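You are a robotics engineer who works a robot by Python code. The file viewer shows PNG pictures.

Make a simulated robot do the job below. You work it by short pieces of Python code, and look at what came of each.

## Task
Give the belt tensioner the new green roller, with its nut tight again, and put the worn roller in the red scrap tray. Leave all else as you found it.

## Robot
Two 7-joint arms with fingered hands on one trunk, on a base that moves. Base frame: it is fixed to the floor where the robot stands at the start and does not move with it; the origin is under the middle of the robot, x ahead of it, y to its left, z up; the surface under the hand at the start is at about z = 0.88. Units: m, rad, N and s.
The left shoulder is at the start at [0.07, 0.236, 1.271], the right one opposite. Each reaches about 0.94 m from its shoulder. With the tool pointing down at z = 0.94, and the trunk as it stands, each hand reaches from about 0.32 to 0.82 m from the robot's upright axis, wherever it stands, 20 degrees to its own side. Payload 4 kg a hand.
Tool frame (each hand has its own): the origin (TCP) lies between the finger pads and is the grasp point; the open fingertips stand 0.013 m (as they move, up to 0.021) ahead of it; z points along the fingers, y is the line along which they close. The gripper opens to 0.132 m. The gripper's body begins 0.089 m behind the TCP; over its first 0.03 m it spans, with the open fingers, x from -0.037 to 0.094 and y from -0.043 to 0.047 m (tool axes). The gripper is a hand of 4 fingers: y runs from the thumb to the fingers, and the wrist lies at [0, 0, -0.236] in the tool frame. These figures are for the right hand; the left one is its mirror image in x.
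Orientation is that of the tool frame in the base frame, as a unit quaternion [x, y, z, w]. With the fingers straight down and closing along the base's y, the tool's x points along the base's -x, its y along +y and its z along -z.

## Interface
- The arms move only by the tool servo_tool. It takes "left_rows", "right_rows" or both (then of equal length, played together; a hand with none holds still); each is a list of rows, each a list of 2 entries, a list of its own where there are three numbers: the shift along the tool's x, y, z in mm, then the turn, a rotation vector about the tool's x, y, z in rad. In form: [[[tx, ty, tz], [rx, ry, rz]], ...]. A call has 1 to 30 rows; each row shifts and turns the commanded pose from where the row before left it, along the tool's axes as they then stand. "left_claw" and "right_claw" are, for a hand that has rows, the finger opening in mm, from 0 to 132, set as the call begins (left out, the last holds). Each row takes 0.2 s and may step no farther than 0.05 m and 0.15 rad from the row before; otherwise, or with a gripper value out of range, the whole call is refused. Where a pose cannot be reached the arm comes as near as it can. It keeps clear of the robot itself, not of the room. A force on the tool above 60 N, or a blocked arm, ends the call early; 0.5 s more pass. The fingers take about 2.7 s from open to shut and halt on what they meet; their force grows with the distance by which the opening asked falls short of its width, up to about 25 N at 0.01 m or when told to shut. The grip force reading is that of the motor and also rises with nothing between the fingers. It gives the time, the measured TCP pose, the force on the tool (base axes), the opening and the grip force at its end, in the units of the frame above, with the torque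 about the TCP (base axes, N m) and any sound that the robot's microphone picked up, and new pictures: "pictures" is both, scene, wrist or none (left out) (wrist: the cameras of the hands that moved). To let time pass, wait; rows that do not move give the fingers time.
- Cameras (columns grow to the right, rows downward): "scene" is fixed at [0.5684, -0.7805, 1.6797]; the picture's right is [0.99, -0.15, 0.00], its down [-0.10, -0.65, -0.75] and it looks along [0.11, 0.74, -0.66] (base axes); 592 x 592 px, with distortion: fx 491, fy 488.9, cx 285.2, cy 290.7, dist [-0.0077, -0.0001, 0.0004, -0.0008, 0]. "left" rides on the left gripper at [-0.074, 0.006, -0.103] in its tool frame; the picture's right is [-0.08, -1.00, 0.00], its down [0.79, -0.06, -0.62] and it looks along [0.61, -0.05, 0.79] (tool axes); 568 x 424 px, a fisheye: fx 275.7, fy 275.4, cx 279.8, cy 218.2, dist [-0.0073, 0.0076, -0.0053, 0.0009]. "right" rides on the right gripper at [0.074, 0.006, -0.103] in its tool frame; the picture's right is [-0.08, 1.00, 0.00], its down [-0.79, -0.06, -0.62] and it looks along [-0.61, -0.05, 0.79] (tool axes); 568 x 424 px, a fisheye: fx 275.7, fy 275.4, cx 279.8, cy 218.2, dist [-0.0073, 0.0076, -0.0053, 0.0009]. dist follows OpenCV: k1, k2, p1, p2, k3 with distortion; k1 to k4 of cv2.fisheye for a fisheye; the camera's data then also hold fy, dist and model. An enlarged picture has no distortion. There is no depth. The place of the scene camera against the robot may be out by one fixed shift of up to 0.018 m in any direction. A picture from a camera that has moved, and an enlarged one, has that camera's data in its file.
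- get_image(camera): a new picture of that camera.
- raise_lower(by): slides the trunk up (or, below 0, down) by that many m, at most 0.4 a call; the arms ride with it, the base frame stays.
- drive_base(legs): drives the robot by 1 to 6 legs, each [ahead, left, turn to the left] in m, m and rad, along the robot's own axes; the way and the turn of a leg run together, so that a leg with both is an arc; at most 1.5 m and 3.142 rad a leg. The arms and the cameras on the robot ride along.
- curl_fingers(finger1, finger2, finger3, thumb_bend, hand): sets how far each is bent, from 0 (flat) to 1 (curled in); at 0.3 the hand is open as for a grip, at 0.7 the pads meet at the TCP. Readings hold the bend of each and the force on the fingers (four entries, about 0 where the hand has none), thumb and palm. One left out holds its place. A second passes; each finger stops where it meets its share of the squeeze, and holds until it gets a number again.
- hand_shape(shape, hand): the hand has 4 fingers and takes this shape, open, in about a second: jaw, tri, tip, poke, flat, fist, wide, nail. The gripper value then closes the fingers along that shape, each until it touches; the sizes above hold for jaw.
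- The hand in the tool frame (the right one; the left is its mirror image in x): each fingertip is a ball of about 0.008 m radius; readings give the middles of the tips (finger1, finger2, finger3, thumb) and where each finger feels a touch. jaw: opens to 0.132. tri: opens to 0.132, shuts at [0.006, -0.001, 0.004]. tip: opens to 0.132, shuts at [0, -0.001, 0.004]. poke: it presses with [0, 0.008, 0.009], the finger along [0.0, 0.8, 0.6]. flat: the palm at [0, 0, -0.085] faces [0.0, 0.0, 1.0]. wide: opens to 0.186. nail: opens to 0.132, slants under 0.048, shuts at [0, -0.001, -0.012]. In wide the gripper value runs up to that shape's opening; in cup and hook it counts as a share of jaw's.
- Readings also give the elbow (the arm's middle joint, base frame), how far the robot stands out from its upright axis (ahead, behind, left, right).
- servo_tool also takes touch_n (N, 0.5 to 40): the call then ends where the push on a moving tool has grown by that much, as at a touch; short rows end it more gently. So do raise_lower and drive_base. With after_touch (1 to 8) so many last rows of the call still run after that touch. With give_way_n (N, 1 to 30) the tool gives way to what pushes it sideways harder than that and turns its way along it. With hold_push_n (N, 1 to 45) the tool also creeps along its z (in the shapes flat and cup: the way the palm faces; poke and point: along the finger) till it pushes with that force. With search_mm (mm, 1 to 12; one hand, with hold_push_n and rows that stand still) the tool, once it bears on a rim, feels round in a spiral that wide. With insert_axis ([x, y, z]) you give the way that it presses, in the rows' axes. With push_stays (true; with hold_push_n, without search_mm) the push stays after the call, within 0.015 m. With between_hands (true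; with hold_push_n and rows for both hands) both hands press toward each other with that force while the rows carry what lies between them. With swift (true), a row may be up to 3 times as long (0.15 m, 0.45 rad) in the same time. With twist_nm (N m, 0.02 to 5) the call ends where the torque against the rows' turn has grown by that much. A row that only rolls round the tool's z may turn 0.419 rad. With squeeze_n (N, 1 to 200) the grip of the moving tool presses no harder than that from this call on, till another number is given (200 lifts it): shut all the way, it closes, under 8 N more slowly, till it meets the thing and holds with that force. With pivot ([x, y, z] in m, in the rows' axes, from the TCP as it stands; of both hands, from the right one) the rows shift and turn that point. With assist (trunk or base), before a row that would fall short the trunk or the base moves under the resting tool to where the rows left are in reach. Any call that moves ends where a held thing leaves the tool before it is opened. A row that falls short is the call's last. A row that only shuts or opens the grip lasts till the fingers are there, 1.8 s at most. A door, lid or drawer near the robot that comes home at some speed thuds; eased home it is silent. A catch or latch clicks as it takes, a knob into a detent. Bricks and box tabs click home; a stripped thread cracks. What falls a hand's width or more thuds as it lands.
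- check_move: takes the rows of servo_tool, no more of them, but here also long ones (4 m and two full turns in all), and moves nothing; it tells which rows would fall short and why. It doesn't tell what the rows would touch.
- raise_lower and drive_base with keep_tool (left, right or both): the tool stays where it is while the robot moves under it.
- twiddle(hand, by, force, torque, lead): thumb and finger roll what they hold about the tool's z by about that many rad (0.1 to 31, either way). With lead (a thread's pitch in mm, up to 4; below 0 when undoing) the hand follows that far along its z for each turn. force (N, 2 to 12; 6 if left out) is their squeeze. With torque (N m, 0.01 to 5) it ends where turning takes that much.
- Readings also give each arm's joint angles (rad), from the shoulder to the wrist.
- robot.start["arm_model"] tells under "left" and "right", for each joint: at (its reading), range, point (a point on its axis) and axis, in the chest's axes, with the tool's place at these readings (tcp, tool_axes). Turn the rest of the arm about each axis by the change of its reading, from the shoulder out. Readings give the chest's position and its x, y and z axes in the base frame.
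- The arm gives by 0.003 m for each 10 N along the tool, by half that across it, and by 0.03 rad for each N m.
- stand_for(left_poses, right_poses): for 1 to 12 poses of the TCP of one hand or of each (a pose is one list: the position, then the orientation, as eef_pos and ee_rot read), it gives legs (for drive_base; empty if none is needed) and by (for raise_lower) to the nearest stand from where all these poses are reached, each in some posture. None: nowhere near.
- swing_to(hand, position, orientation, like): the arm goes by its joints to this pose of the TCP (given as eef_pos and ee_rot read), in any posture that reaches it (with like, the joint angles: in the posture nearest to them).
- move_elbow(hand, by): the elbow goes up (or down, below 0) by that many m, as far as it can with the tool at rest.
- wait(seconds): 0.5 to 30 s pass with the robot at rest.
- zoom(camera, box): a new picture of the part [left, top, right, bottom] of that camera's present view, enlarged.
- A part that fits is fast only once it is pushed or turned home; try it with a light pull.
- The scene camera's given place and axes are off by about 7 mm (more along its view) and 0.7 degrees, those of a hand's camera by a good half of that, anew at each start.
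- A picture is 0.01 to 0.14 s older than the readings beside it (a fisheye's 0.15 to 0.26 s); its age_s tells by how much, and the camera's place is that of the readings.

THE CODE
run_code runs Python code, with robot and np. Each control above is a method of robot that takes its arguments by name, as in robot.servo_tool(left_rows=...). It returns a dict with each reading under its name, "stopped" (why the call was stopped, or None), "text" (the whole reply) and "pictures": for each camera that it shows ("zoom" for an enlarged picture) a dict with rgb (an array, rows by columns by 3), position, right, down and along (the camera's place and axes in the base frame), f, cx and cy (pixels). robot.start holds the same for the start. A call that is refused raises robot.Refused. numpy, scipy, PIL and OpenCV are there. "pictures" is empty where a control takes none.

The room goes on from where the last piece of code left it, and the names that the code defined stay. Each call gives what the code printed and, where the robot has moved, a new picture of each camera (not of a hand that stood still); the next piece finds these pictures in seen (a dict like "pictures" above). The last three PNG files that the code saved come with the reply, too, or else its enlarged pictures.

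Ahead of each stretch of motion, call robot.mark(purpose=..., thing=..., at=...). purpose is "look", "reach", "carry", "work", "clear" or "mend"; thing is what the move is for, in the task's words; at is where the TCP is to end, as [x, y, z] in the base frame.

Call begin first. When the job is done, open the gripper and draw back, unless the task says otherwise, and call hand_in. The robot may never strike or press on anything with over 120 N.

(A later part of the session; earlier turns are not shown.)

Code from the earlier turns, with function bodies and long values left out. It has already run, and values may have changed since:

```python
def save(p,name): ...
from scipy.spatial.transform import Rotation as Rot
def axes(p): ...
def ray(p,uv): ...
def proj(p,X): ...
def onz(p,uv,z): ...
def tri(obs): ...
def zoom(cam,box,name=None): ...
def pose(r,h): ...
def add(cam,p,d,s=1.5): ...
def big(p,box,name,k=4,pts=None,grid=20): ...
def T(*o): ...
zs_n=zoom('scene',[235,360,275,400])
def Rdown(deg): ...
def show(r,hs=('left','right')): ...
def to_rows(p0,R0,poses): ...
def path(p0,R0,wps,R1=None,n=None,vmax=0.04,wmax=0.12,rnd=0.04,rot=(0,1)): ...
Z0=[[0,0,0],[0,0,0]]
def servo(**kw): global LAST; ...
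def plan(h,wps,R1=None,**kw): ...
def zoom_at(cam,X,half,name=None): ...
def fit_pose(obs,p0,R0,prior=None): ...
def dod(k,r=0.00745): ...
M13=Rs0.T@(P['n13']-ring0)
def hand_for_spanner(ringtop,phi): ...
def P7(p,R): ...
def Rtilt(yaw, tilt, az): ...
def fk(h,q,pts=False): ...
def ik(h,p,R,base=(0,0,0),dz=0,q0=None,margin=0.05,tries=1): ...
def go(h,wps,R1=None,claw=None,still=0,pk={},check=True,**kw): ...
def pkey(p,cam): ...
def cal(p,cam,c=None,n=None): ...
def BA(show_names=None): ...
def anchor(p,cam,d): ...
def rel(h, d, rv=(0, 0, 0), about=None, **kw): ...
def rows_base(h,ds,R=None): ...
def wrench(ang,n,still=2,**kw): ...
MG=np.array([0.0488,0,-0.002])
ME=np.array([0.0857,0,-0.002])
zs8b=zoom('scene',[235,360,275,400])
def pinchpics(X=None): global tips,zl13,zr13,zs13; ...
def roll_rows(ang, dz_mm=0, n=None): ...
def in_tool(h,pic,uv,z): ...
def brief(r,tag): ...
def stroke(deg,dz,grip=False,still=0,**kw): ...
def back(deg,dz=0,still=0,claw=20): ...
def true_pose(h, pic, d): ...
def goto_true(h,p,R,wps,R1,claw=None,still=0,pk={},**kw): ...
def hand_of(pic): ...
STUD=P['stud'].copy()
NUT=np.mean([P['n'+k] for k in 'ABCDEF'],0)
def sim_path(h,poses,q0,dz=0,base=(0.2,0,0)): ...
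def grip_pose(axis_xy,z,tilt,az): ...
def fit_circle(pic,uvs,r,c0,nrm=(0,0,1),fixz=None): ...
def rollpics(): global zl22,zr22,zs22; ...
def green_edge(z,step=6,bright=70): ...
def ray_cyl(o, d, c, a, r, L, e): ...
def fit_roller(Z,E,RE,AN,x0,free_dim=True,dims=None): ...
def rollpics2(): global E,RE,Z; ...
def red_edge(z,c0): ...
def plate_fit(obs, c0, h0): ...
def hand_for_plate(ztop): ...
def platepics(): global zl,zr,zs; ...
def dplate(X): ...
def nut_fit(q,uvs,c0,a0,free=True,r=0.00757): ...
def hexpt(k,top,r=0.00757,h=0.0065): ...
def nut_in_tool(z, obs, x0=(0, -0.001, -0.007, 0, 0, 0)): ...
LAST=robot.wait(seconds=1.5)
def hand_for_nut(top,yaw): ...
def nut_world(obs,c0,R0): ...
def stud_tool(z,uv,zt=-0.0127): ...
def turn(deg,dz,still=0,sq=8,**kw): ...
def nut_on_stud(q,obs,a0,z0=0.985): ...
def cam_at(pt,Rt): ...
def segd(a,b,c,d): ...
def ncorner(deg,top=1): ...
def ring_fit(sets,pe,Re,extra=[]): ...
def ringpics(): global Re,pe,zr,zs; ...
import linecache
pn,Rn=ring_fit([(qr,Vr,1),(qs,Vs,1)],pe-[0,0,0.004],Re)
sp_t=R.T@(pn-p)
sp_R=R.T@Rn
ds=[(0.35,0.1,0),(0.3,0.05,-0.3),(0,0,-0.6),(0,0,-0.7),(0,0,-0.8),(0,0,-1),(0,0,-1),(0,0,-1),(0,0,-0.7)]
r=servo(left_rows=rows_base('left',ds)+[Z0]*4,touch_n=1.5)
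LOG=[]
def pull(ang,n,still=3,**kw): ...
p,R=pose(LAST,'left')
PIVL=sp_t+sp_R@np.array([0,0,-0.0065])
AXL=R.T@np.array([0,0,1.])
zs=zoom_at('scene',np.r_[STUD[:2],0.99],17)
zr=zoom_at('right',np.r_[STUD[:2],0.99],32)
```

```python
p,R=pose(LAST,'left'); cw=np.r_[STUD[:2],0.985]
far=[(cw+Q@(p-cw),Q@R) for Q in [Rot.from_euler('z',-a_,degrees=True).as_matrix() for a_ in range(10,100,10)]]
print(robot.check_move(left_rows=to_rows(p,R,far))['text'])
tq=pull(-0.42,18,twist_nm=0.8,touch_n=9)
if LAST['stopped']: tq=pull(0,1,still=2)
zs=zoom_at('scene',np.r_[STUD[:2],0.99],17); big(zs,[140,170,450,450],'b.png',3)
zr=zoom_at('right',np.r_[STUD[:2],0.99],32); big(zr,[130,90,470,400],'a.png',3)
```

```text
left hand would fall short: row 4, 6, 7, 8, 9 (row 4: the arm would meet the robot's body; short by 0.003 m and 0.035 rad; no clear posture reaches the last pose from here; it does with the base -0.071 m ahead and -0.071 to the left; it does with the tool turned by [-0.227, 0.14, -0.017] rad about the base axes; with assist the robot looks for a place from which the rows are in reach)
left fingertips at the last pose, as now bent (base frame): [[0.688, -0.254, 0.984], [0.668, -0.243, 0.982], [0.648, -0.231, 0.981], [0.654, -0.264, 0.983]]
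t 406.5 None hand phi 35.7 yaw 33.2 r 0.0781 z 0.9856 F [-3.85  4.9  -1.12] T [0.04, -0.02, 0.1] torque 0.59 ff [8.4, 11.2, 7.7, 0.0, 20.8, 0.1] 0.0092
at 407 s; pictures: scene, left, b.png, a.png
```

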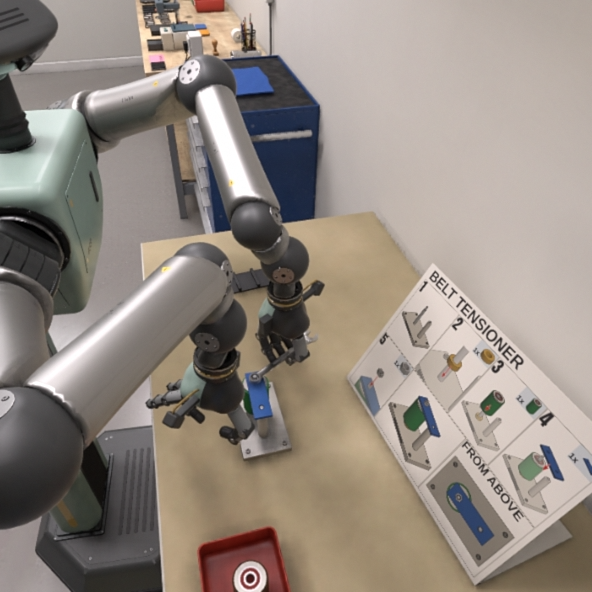

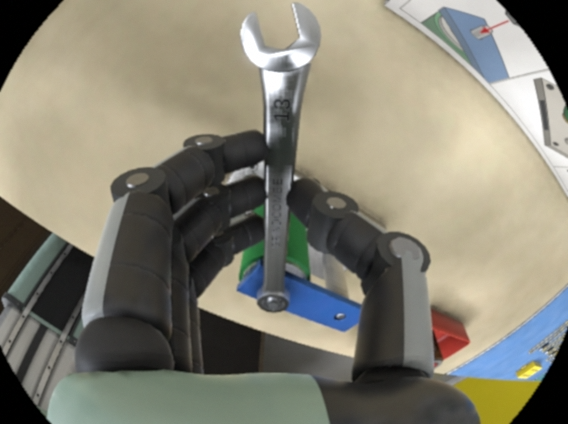

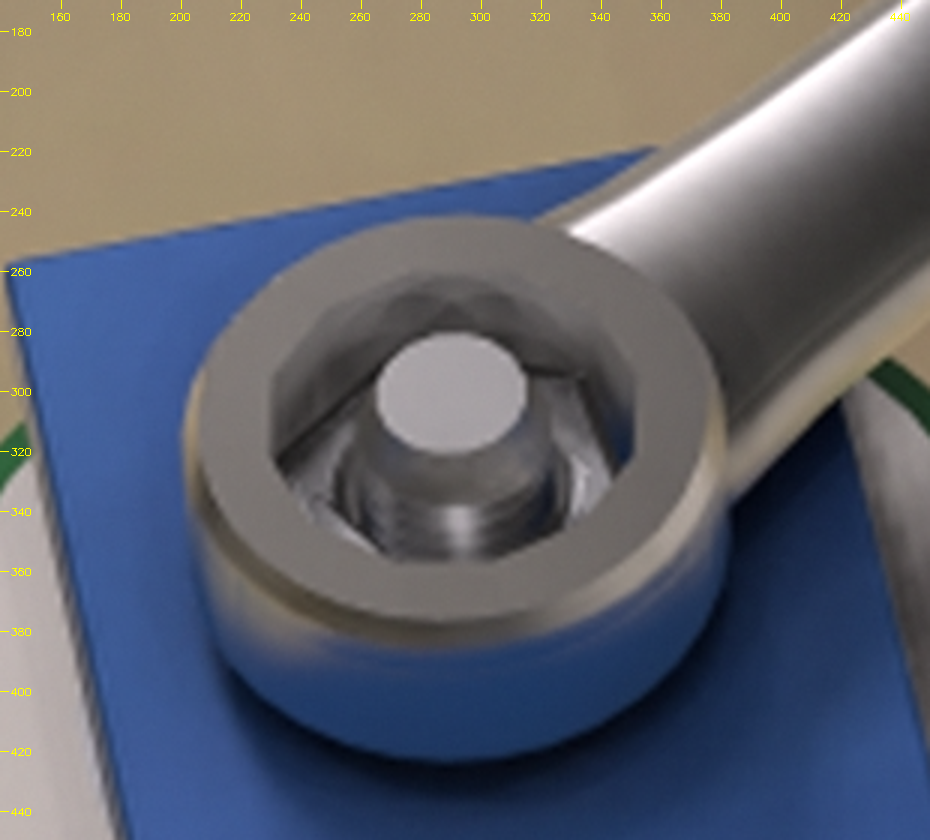

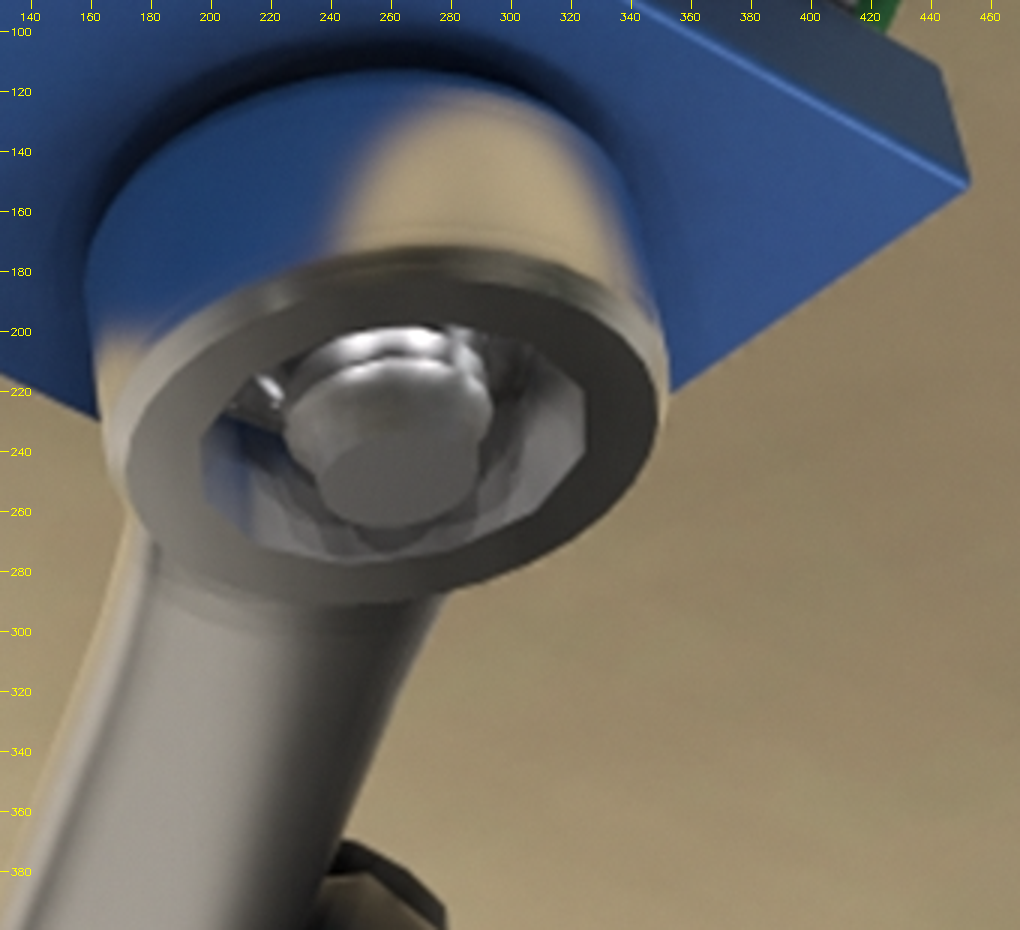

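```python
G=dict(globals()); 
for k,v in G.items():
    if isinstance(v,dict) and 'rgb' in v and 'position' in v:
        try:
            uv=proj(v,NUT); H,W=v['rgb'].shape[:2]; dist=np.linalg.norm(NUT-np.array(v['position']))
            if 0<uv[0]<W and 0<uv[1]<H and v['f']/dist>3000: print(k,np.round(v['position'],3),'px/mm %.1f'%(v['f']/dist/1e3),uv.round())
        except Exception as e: pass
    if isinstance(v,dict) and 'left_wrist_force' in v: print('reading',k,v.get('t'))
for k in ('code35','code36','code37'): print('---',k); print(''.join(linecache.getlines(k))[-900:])
zoom('scene',[340,330,440,430],'a.png'); zoom('scene',[345,255,595,590],'b.png');
```

```text
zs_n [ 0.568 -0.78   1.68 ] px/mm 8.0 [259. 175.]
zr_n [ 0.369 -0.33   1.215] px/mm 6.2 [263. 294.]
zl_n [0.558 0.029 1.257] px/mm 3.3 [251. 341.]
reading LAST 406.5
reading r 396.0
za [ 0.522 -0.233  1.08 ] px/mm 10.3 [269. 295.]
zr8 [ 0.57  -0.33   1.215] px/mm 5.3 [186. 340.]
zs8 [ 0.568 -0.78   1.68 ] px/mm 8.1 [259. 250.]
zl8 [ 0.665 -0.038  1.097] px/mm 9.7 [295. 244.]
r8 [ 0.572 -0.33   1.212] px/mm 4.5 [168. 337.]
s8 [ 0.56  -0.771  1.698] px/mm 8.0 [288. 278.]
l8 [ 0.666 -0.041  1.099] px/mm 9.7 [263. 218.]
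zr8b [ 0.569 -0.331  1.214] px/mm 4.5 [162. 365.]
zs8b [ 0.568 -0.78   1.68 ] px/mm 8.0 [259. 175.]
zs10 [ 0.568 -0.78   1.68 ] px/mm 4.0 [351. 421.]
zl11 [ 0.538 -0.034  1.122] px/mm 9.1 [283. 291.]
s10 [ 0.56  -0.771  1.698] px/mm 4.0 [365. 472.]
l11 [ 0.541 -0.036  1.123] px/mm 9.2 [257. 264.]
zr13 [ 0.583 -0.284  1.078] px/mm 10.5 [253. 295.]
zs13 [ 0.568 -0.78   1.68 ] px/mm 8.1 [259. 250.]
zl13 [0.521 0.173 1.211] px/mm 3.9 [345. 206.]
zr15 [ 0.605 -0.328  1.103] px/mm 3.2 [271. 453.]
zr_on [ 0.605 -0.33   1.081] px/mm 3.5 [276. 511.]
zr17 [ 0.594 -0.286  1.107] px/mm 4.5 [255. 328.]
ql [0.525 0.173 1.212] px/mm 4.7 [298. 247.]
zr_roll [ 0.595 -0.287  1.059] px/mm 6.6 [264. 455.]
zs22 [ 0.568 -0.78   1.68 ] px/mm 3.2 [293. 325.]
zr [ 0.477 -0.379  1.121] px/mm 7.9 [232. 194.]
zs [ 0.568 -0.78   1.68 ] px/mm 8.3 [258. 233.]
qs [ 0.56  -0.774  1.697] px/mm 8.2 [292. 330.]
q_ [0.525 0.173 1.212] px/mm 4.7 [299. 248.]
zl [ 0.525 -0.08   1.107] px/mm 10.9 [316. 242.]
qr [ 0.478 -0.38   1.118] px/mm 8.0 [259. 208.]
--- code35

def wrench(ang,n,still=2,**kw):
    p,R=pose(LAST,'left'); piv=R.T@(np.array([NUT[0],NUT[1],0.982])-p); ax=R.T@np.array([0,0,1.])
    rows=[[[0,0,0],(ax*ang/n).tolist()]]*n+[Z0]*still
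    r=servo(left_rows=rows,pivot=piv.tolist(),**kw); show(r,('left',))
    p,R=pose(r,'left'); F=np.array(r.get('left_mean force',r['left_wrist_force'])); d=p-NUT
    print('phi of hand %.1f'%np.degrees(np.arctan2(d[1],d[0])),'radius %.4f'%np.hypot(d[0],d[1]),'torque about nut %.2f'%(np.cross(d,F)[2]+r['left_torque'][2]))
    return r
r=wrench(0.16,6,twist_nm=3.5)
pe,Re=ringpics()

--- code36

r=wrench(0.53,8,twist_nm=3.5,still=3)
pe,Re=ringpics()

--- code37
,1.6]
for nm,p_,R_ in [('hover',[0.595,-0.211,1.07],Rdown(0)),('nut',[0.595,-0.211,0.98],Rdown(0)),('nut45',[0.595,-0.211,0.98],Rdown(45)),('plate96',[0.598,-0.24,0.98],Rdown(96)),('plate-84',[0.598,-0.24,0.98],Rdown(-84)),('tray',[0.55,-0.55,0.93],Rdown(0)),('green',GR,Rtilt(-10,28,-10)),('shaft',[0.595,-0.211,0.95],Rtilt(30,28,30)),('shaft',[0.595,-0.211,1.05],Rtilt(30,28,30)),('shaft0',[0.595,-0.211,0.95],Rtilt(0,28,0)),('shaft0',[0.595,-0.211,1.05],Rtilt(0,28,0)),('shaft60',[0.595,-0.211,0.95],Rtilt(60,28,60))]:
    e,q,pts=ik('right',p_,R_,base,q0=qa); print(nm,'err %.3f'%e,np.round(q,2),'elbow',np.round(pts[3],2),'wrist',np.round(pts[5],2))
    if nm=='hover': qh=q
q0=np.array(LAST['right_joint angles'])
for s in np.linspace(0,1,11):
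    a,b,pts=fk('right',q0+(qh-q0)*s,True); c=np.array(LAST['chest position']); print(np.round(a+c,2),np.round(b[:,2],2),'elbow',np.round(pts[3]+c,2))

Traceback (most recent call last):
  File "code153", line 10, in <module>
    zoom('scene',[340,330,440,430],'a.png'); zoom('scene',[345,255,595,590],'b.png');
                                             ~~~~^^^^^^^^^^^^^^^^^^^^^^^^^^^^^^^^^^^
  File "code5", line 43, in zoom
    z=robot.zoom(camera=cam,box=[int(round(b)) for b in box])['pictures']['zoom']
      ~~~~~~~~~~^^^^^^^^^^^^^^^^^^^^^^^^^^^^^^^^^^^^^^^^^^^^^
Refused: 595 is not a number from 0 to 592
at 407 s; pictures: a.png
```

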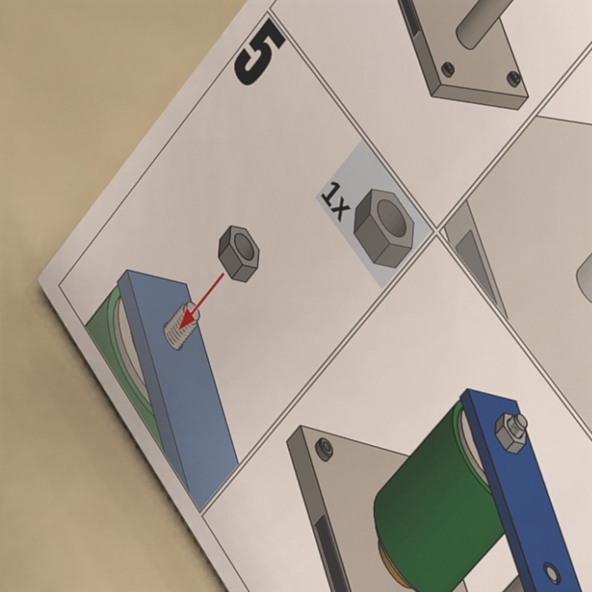

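```python
zs_now=zoom('scene',[235,355,275,395]); print(zs_n['cx'],zs_n['cy'],zs_n['f'],zs_now['cx'],zs_now['cy'],zs_now['f'])
big(zs_n,[190,130,390,340],'a.png',4); big(zs8b,[190,130,390,340],'b.png',4); big(zs_now,[190,130,390,340],'c.png',4)
```

```text
740.2 -1024.6 7227.8 741.2 -953.0 7243.0
at 407 s; pictures: a.png, b.png, c.png
```

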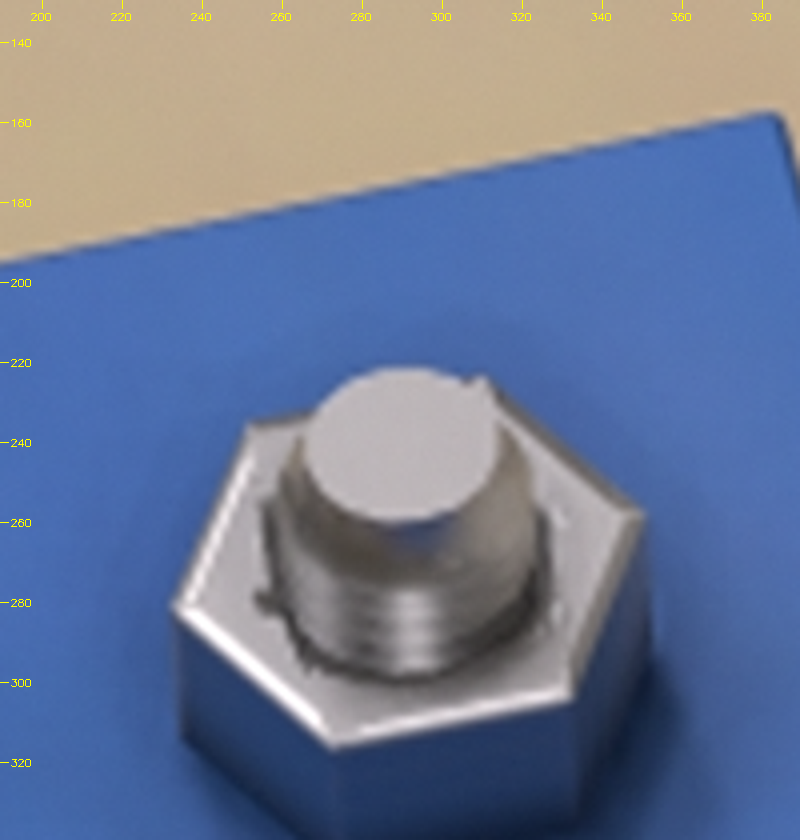

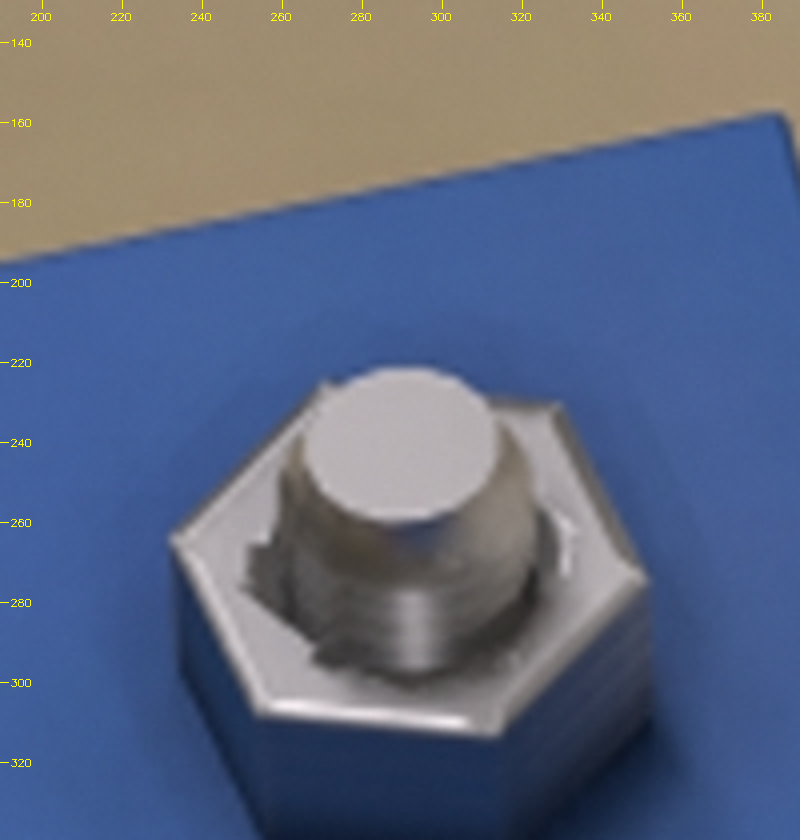

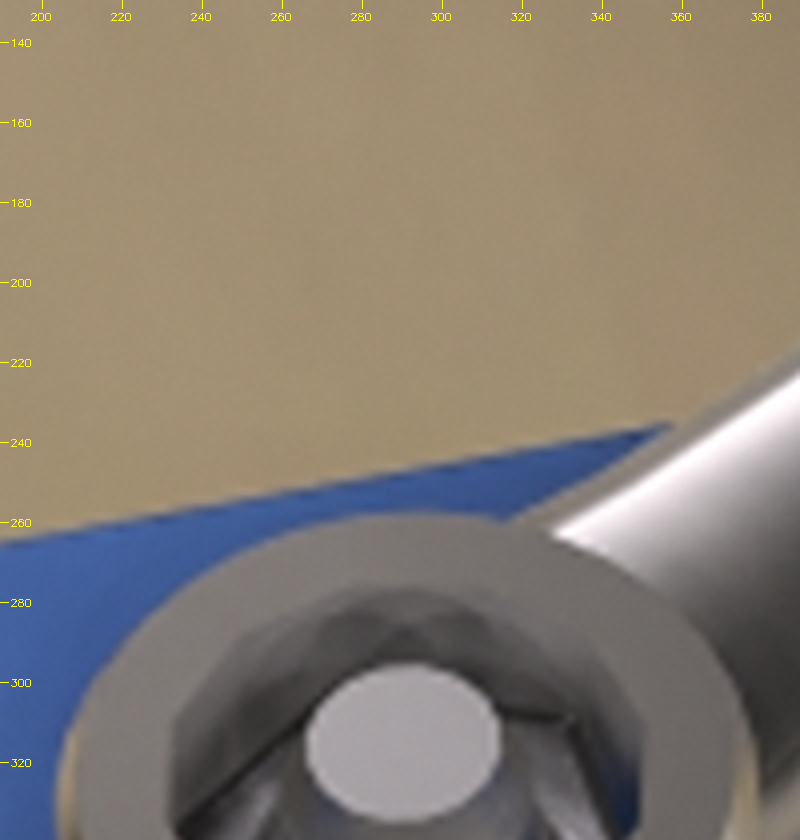

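```python
print(nut_on_stud(anchor(zs_n,'scene',{'stud':(289.8,240.3)}),[(5,1,(272,316.5)),(0,1,(333,304)),(1,1,(351,257.5)),(2,1,(311,223.5)),(3,1,(251.5,235.5)),(4,1,(232,281))],-54))
print(nut_on_stud(anchor(zs8b,'scene',{'stud':(289.8,240.3)}),[(5,1,(253,308.5)),(0,1,(314,313.5)),(1,1,(352,274)),(2,1,(330,230)),(3,1,(270,225)),(4,1,(232,264))],-78))
zs=zoom_at('scene',np.r_[STUD[:2],0.99],17); big(zs,[210,240,370,380],'b.png',6)
zl=zoom_at('left',np.r_[STUD[:2],0.985],22); big(zl,[80,80,490,490],'c.png',2)
```

```text
anchor [ 0.      0.     -0.     -0.0001  0.0001 -0.    ] [0. 0.]
nut top z 0.98313, stud stands out 5.73 mm, corner 5.7 [ 0.1  0.4 -0.5  0.8  0.4  0.1 -0.4 -0.7 -0.7 -0.9 -0.7  0.5]
[ 0.9831 -0.9482]
anchor [ 0.      0.     -0.     -0.0001  0.0001 -0.    ] [0. 0.]
nut top z 0.98322, stud stands out 5.64 mm, corner 45.2 [-0.1  0.1 -0.2  0.6  0.1  0.4 -0.4 -0.2 -0.7 -0.5 -1.1 -0.4]
[ 0.9832 -1.3054]
at 407 s; pictures: b.png, c.png
```

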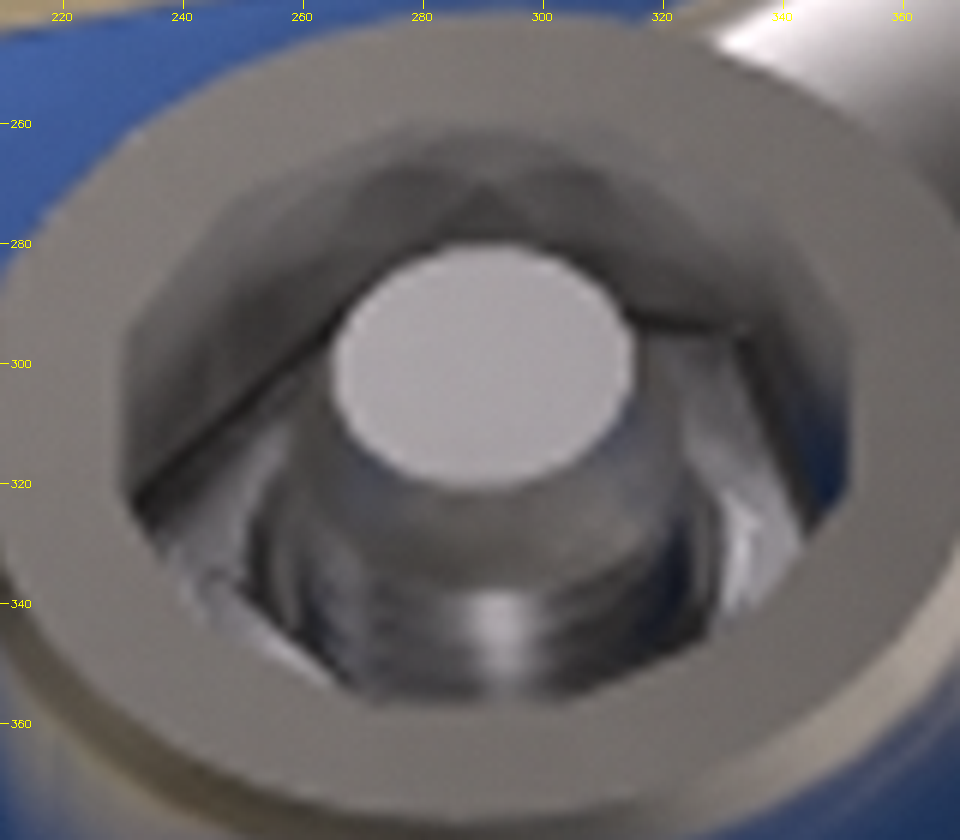

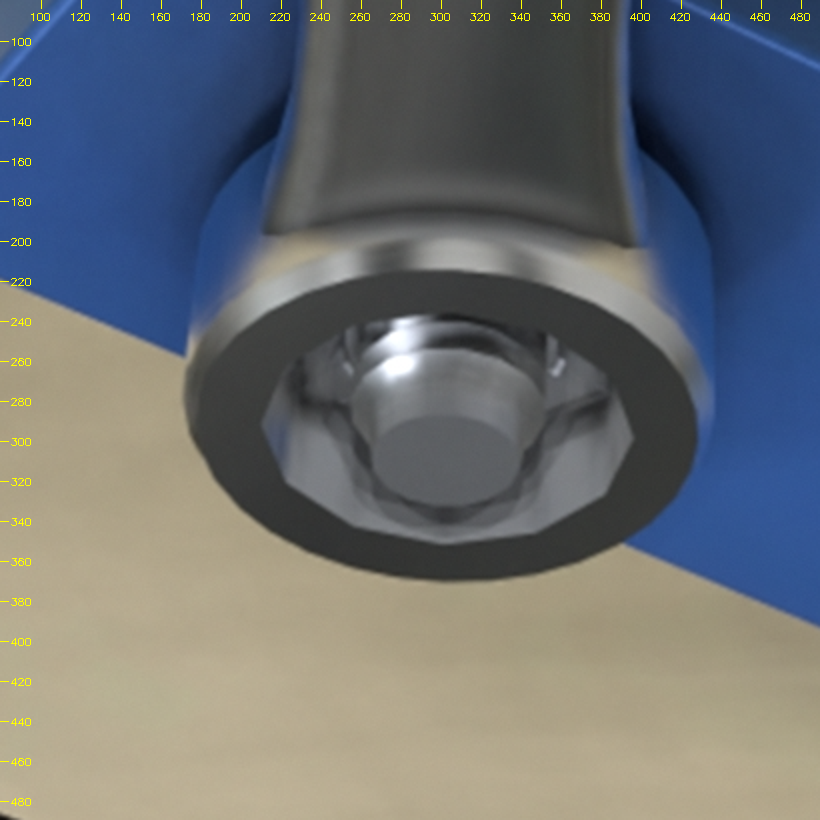

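```python
qs=anchor(zs,'scene',{'stud':(290,300.3)})
print(nut_on_stud(qs,[(0,1,(335,294.5)),(2,1,(232,324))],45,0.983))
Vs=np.array([(230,297),(230,321.5),(244,344),(272,357),(304,356.5),(333,343),(351,322),(352,295),(337,273),(310,261),(278,260),(249,274)],float)
p,R=pose(LAST,'left'); pe,Re=p+R@sp_t,R@sp_R
Xs=np.array([onz(qs,uv,0.9872) for uv in Vs]); cc=Xs.mean(0); print(cc-STUD,(np.degrees(np.arctan2(*(Xs-cc)[:,1::-1].T))%30).round(1))
cw=np.r_[STUD[:2],0.985]
for end in (10,15,20,25,30,35,40,45):
    far=[(cw+Q@(p-cw),Q@R) for Q in [Rot.from_euler('z',-a_,degrees=True).as_matrix() for a_ in np.arange(2.5,end+0.1,2.5)]]
    print(end,robot.check_move(left_rows=to_rows(p,R,far))['text'].split('\n')[0][:330])
c=np.array(LAST['chest position'])
for h in ('left','right'):
    a_,b_,pts=fk(h,np.array(LAST[h+'_joint angles']),True); print(h,LAST[h+'_joint angles'],np.round(np.array(pts)+c,2).tolist())
```

```text
anchor [ 0.      0.     -0.     -0.0001  0.     -0.    ] [0. 0.]
nut top z 0.98264, stud stands out 6.22 mm, corner 40.8 [-0.1  0.4 -1.7 -0.3]
[0.9826 0.7127]
[ 0.      0.0001 -0.0017] [8.3 6.7 6.3 6.6 6.1 7.  6.  7.2 6.7 5.9 5.7 6.8]
10 every row is in reach
15 every row is in reach
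20 every row is in reach
25 every row is in reach
30 left hand would fall short: row 12 (row 12: joint 2, 5 at its end (1 is at the shoulder); short by 0.005 m and 0.052 rad; no clear posture reaches the last pose from here; it does with the base -0.071 m ahead and -0.071 to the left; it does with the tool turned by [-0.262, -0.017, -0.017] rad about the base axes; with assist the
35 left hand would fall short: row 12 (row 12: joint 2, 5 at its end (1 is at the shoulder); short by 0.005 m and 0.052 rad; no clear posture reaches the last pose from here; it does with the base 0.1 m ahead and 0.0 to the left; it does with the tool turned by [-0.262, 0.017, -0.017] rad about the base axes; with assist the robot 
40 left hand would fall short: row 12, 15 (row 12: joint 2, 5 at its end (1 is at the shoulder); short by 0.005 m and 0.052 rad; no clear posture reaches the last pose from here; it does with the base 0.0 m ahead and -0.1 to the left; it does with the tool turned by [-0.262, 0.035, -0.017] rad about the base axes; with assist the r
45 left hand would fall short: row 12, 15, 17 (row 12: joint 2, 5 at its end (1 is at the shoulder); short by 0.005 m and 0.052 rad; no clear posture reaches the last pose from here; it does with the base -0.071 m ahead and -0.071 to the left; it does with the tool turned by [-0.262, 0.052, -0.017] rad about the base axes; with ass
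left [2.049, -0.372, -2.061, 1.374, -1.035, 0.55, -0.785] [[0.27, 0.16, 1.27], [0.27, 0.23, 1.27], [0.36, 0.2, 1.32], [0.56, 0.08, 1.41], [0.61, -0.17, 1.29], [0.65, -0.18, 1.22], [0.65, -0.17, 1.17]]
right [2.356, 1.213, -2.262, 2.473, -1.459, 0.309, 0.264] [[0.27, -0.16, 1.27], [0.27, -0.24, 1.27], [0.3, -0.33, 1.3], [0.39, -0.55, 1.36], [0.53, -0.31, 1.32], [0.54, -0.32, 1.25], [0.53, -0.32, 1.19]]
at 407 s; pictures: scene
```

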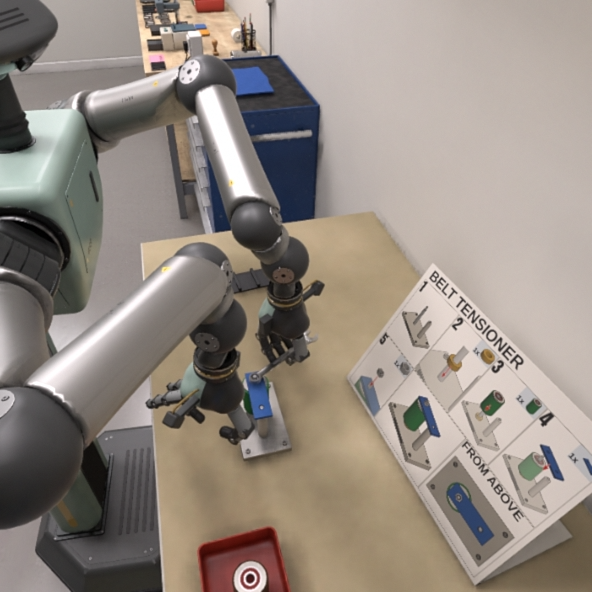

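```python
tq=pull(-np.radians(23),14,twist_nm=1.0,touch_n=12)
if LAST['stopped']: tq=pull(0,1,still=2)
print(LAST['left_joint angles'],LOG)
zs=zoom_at('scene',np.r_[STUD[:2],0.99],17); big(zs,[210,240,370,380],'b.png',6)
zr=zoom_at('right',np.r_[STUD[:2],0.99],32); big(zr,[130,90,470,400],'a.png',3)
```

```text
t 410.7 None hand phi 13.8 yaw 10.8 r 0.0783 z 0.9869 F [-3.98  8.23 -1.11] T [0.06, -0.04, 0.17] torque 0.87 ff [10.0, 11.5, 6.9, 0.0, 19.6, 0.0] 0.0094 
[1.765, -0.398, -1.74, 1.08, -1.463, 0.237, -1.478] [(np.float64(78.90679044349261), np.float64(0.05415912242476076)), (np.float64(58.50417048406123), np.float64(0.2651427648195968)), (np.float64(35.733746877822846), np.float64(0.5859428390045108)), (np.float64(13.80122454486927), np.float64(0.8703056187680447))]
at 411 s; pictures: scene, left, b.png, a.png
```

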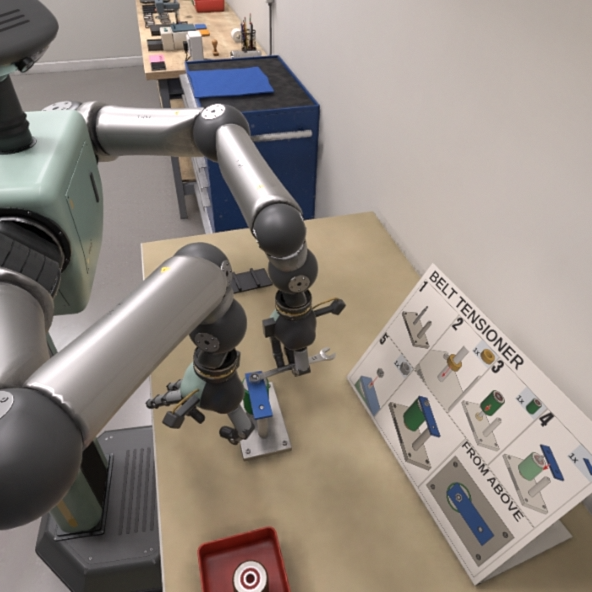

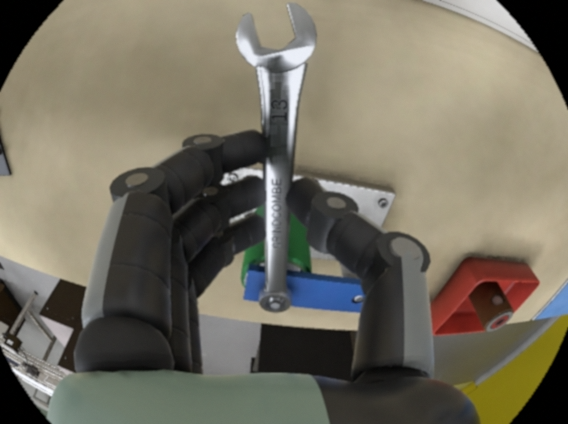

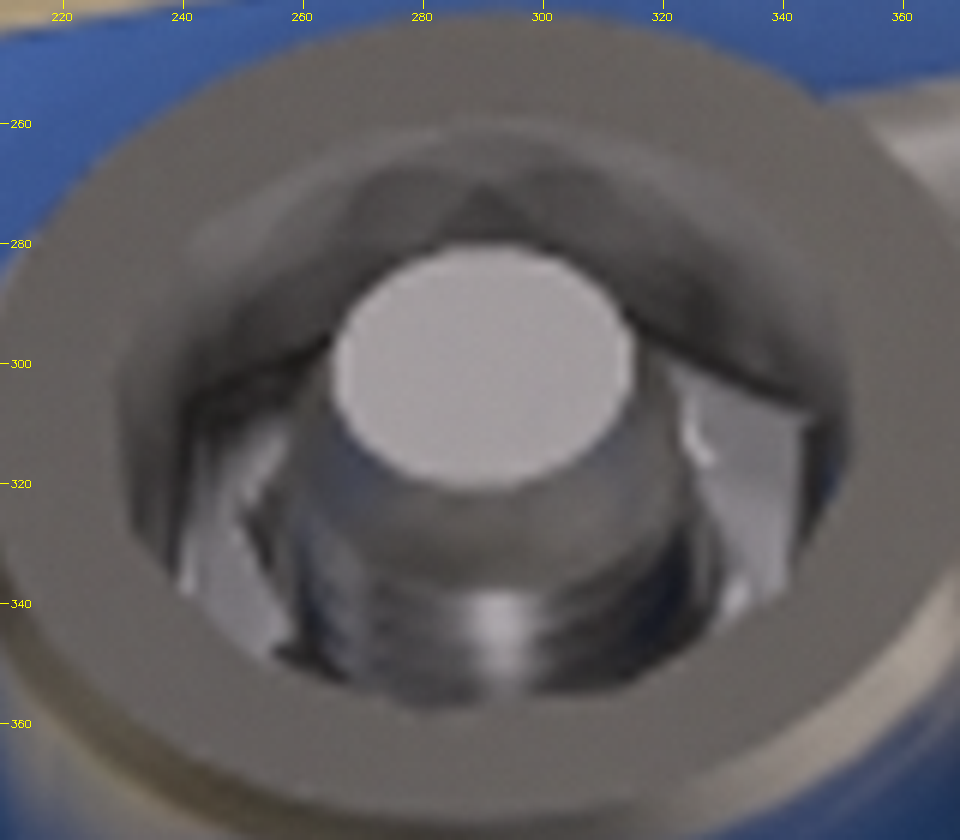

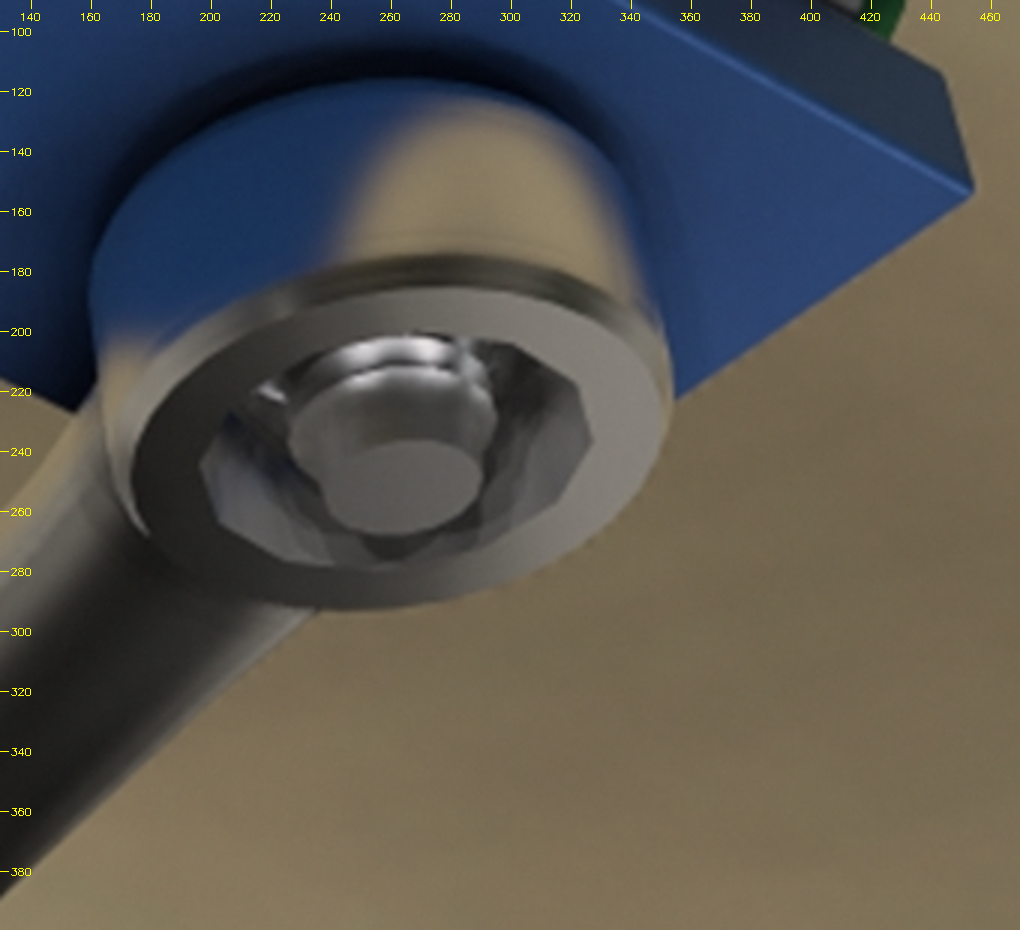

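```python
qs=anchor(zs,'scene',{'stud':(290,300.3)})
x=nut_on_stud(qs,[(0,1,(345,308.5)),(2,1,(240,305))],20,0.983); NA2=np.degrees(x[1])
cmd=86-np.degrees(0.13+0.36+0.42)-23; print(cmd,NA2)
robot.mark(purpose='clear',thing='nut',at=[float(STUD[0]+0.078*np.cos(x[1])),float(STUD[1]+0.078*np.sin(x[1])),1.005])
tq=pull(np.radians(NA2-cmd-1.0),5,still=4)
zs=zoom_at('scene',np.r_[STUD[:2],0.99],17); big(zs,[190,220,400,440],'b.png',4)
zr=zoom_at('right',np.r_[STUD[:2],0.99],32); big(zr,[130,90,400,330],'a.png',4)
zlw=zoom('left',[130,70,430,370]); p,R=pose(LAST,'left'); pe,Re=p+R@sp_t,R@sp_R; print(pe,Rot.from_matrix(Re).as_euler('ZYX',degrees=True)); q=cal(zlw,'left',n=np.zeros(6))
big(zlw,[150,0,420,460],'c.png',2,pts=[proj(q,pe+Re@np.array(m)) for m in (M13,ME,MG)]+[proj(q,pe+Re@dod(k)) for k in range(12)])
```

```text
anchor [ 0.      0.     -0.     -0.0001  0.     -0.    ] [0. 0.]
nut top z 0.98286, stud stands out 6.00 mm, corner 20.3 [ 3.3 -0.8 -0.7  0.7]
10.860840643095088 20.27876817507178
t 412.6 None hand phi 19.3 yaw 18.3 r 0.0791 z 0.9852 F [ 1.13  0.63 -0.86] T [-0.01, -0.04, -0.04] torque -0.02 ff [7.1, 9.4, 6.7, 0.0, 23.3, 0.0] 0.0095 
[ 0.595  -0.2105  0.9859] [19.0874 -0.5945  0.4147]
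at 413 s; pictures: scene, left, b.png, a.png, c.png
```

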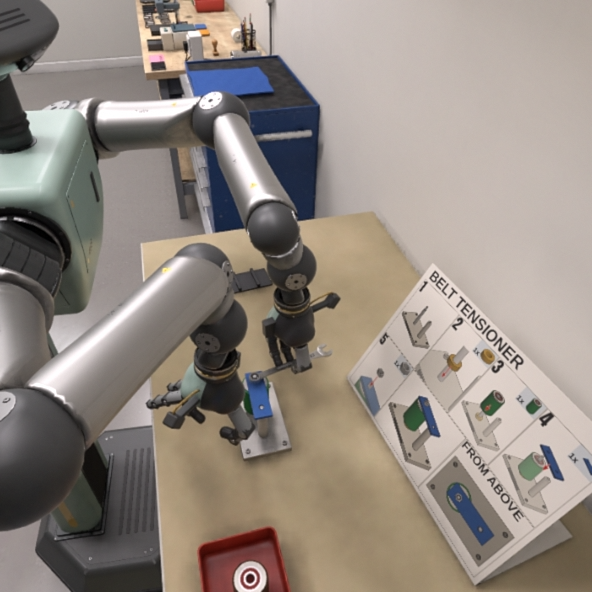

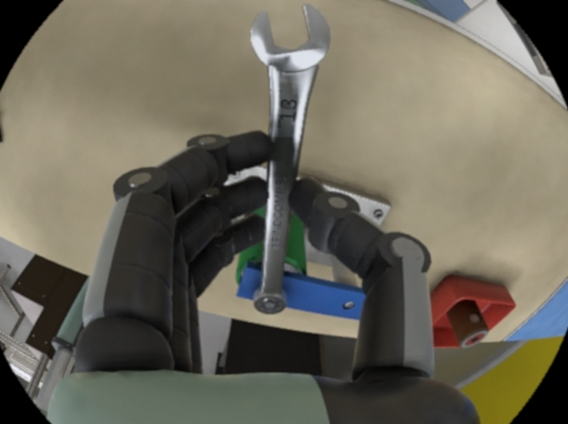

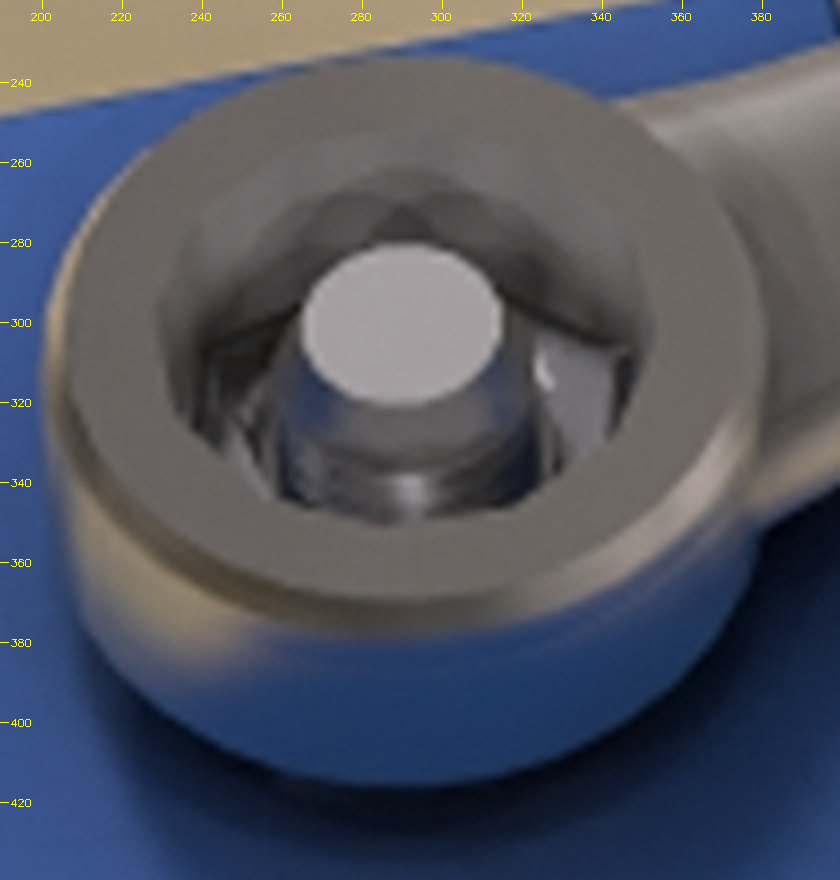

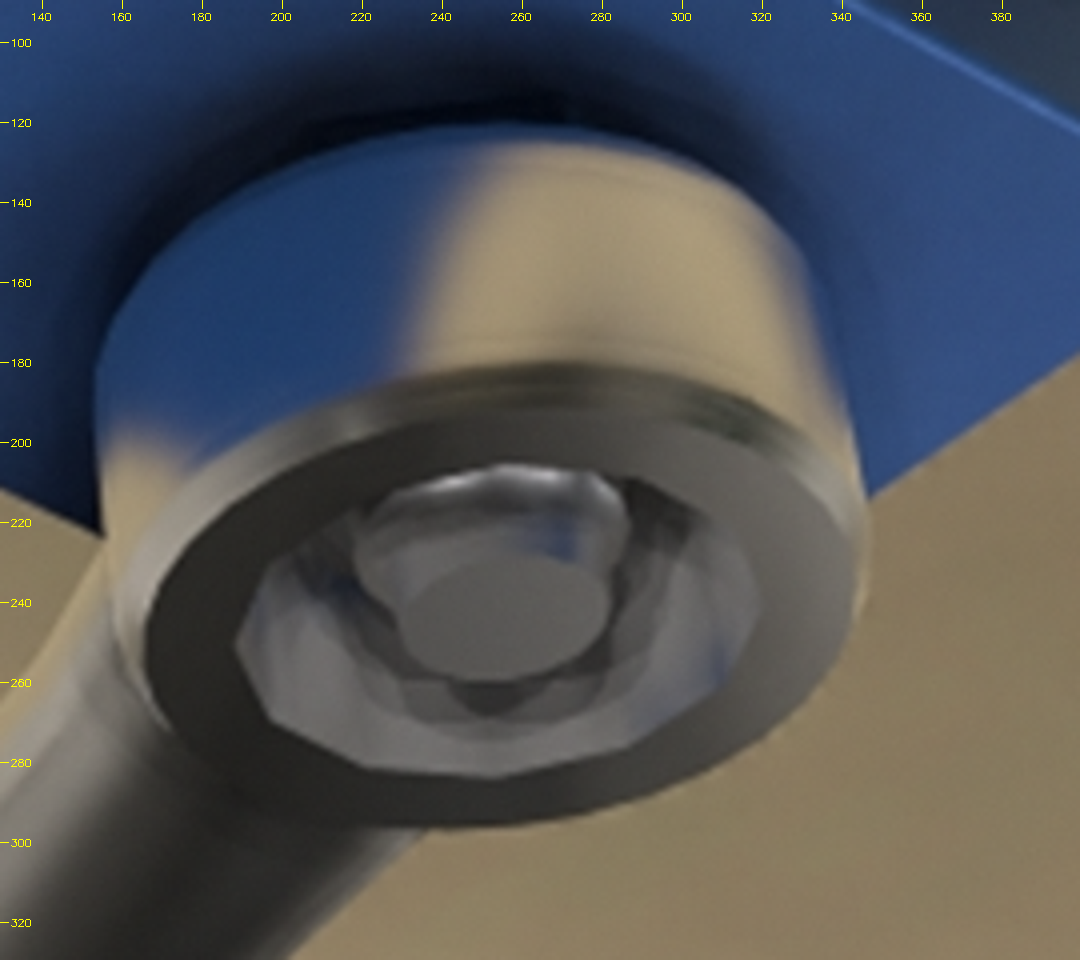

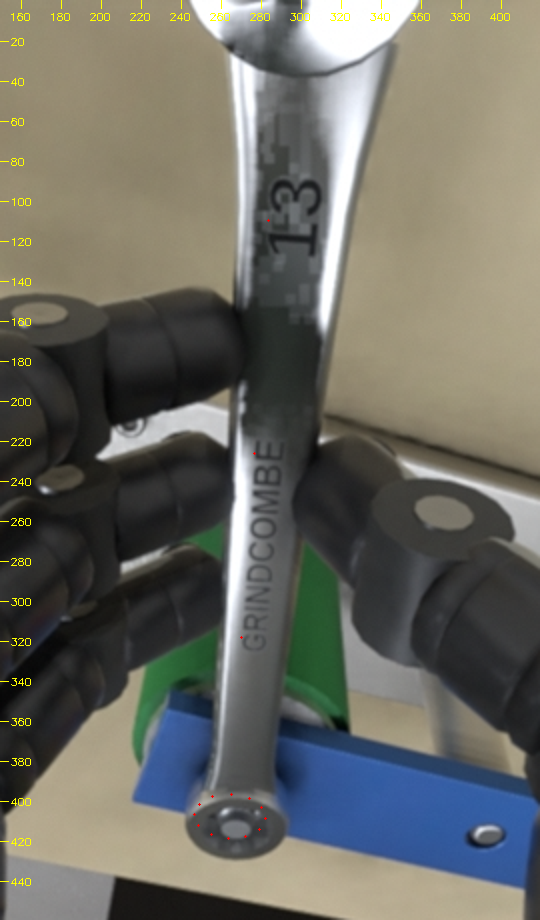

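```python
u=np.array([np.cos(np.radians(19.3)),np.sin(np.radians(19.3))])
ds=[(*(u*0.3),0.2),(*(u*0.2),0.6),(0,0,1),(0,0,1),(0,0,1.2),(0,0,1.5),(0,0,1.5)]
r=servo(left_rows=rows_base('left',ds)+[Z0]*3,touch_n=1.5); show(r,('left',))
zs=zoom_at('scene',np.r_[STUD[:2],0.99],17); big(zs,[190,170,400,440],'b.png',3)
zr=zoom_at('right',np.r_[STUD[:2],0.99],32); big(zr,[130,90,400,400],'a.png',3)
```

```text
t 414.8 stopped: None
left [ 0.6676 -0.1869  0.9933] yaw 18.40 z [ 0.0235  0.0301 -0.9993] F [-0.1, -0.6, -1.0] T [0.01, -0.02, 0.01] w 0.0085 gf 24.9 ff [6.4, 9.3, 6.2, 0.1, 21.9, 0.1]
   tips [[-0.0233, 0.0112, 0.0045], [-0.0007, 0.01, 0.0044], [0.0231, 0.0093, 0.0056], [0.0, -0.0135, 0.0042]] q [1.904, -0.386, -1.895, 1.201, -1.286, 0.421, -1.225]
   | left_mean force: [-0.01, 0.16, -0.72]
   | left_touch: [[-0.0232, 0.0057, 0.0043], [0.0004, 0.0054, 0.0039], [0.0221, 0.005, 0.0022], [0.0004, -0.0081, 0.0045]]
   | right_mean force: [-0.1, 0.15, -0.02]
   | left joints allow a turn about the tool's z of: [0.175, -4.189]
at 415 s; pictures: scene, left, b.png, a.png
```

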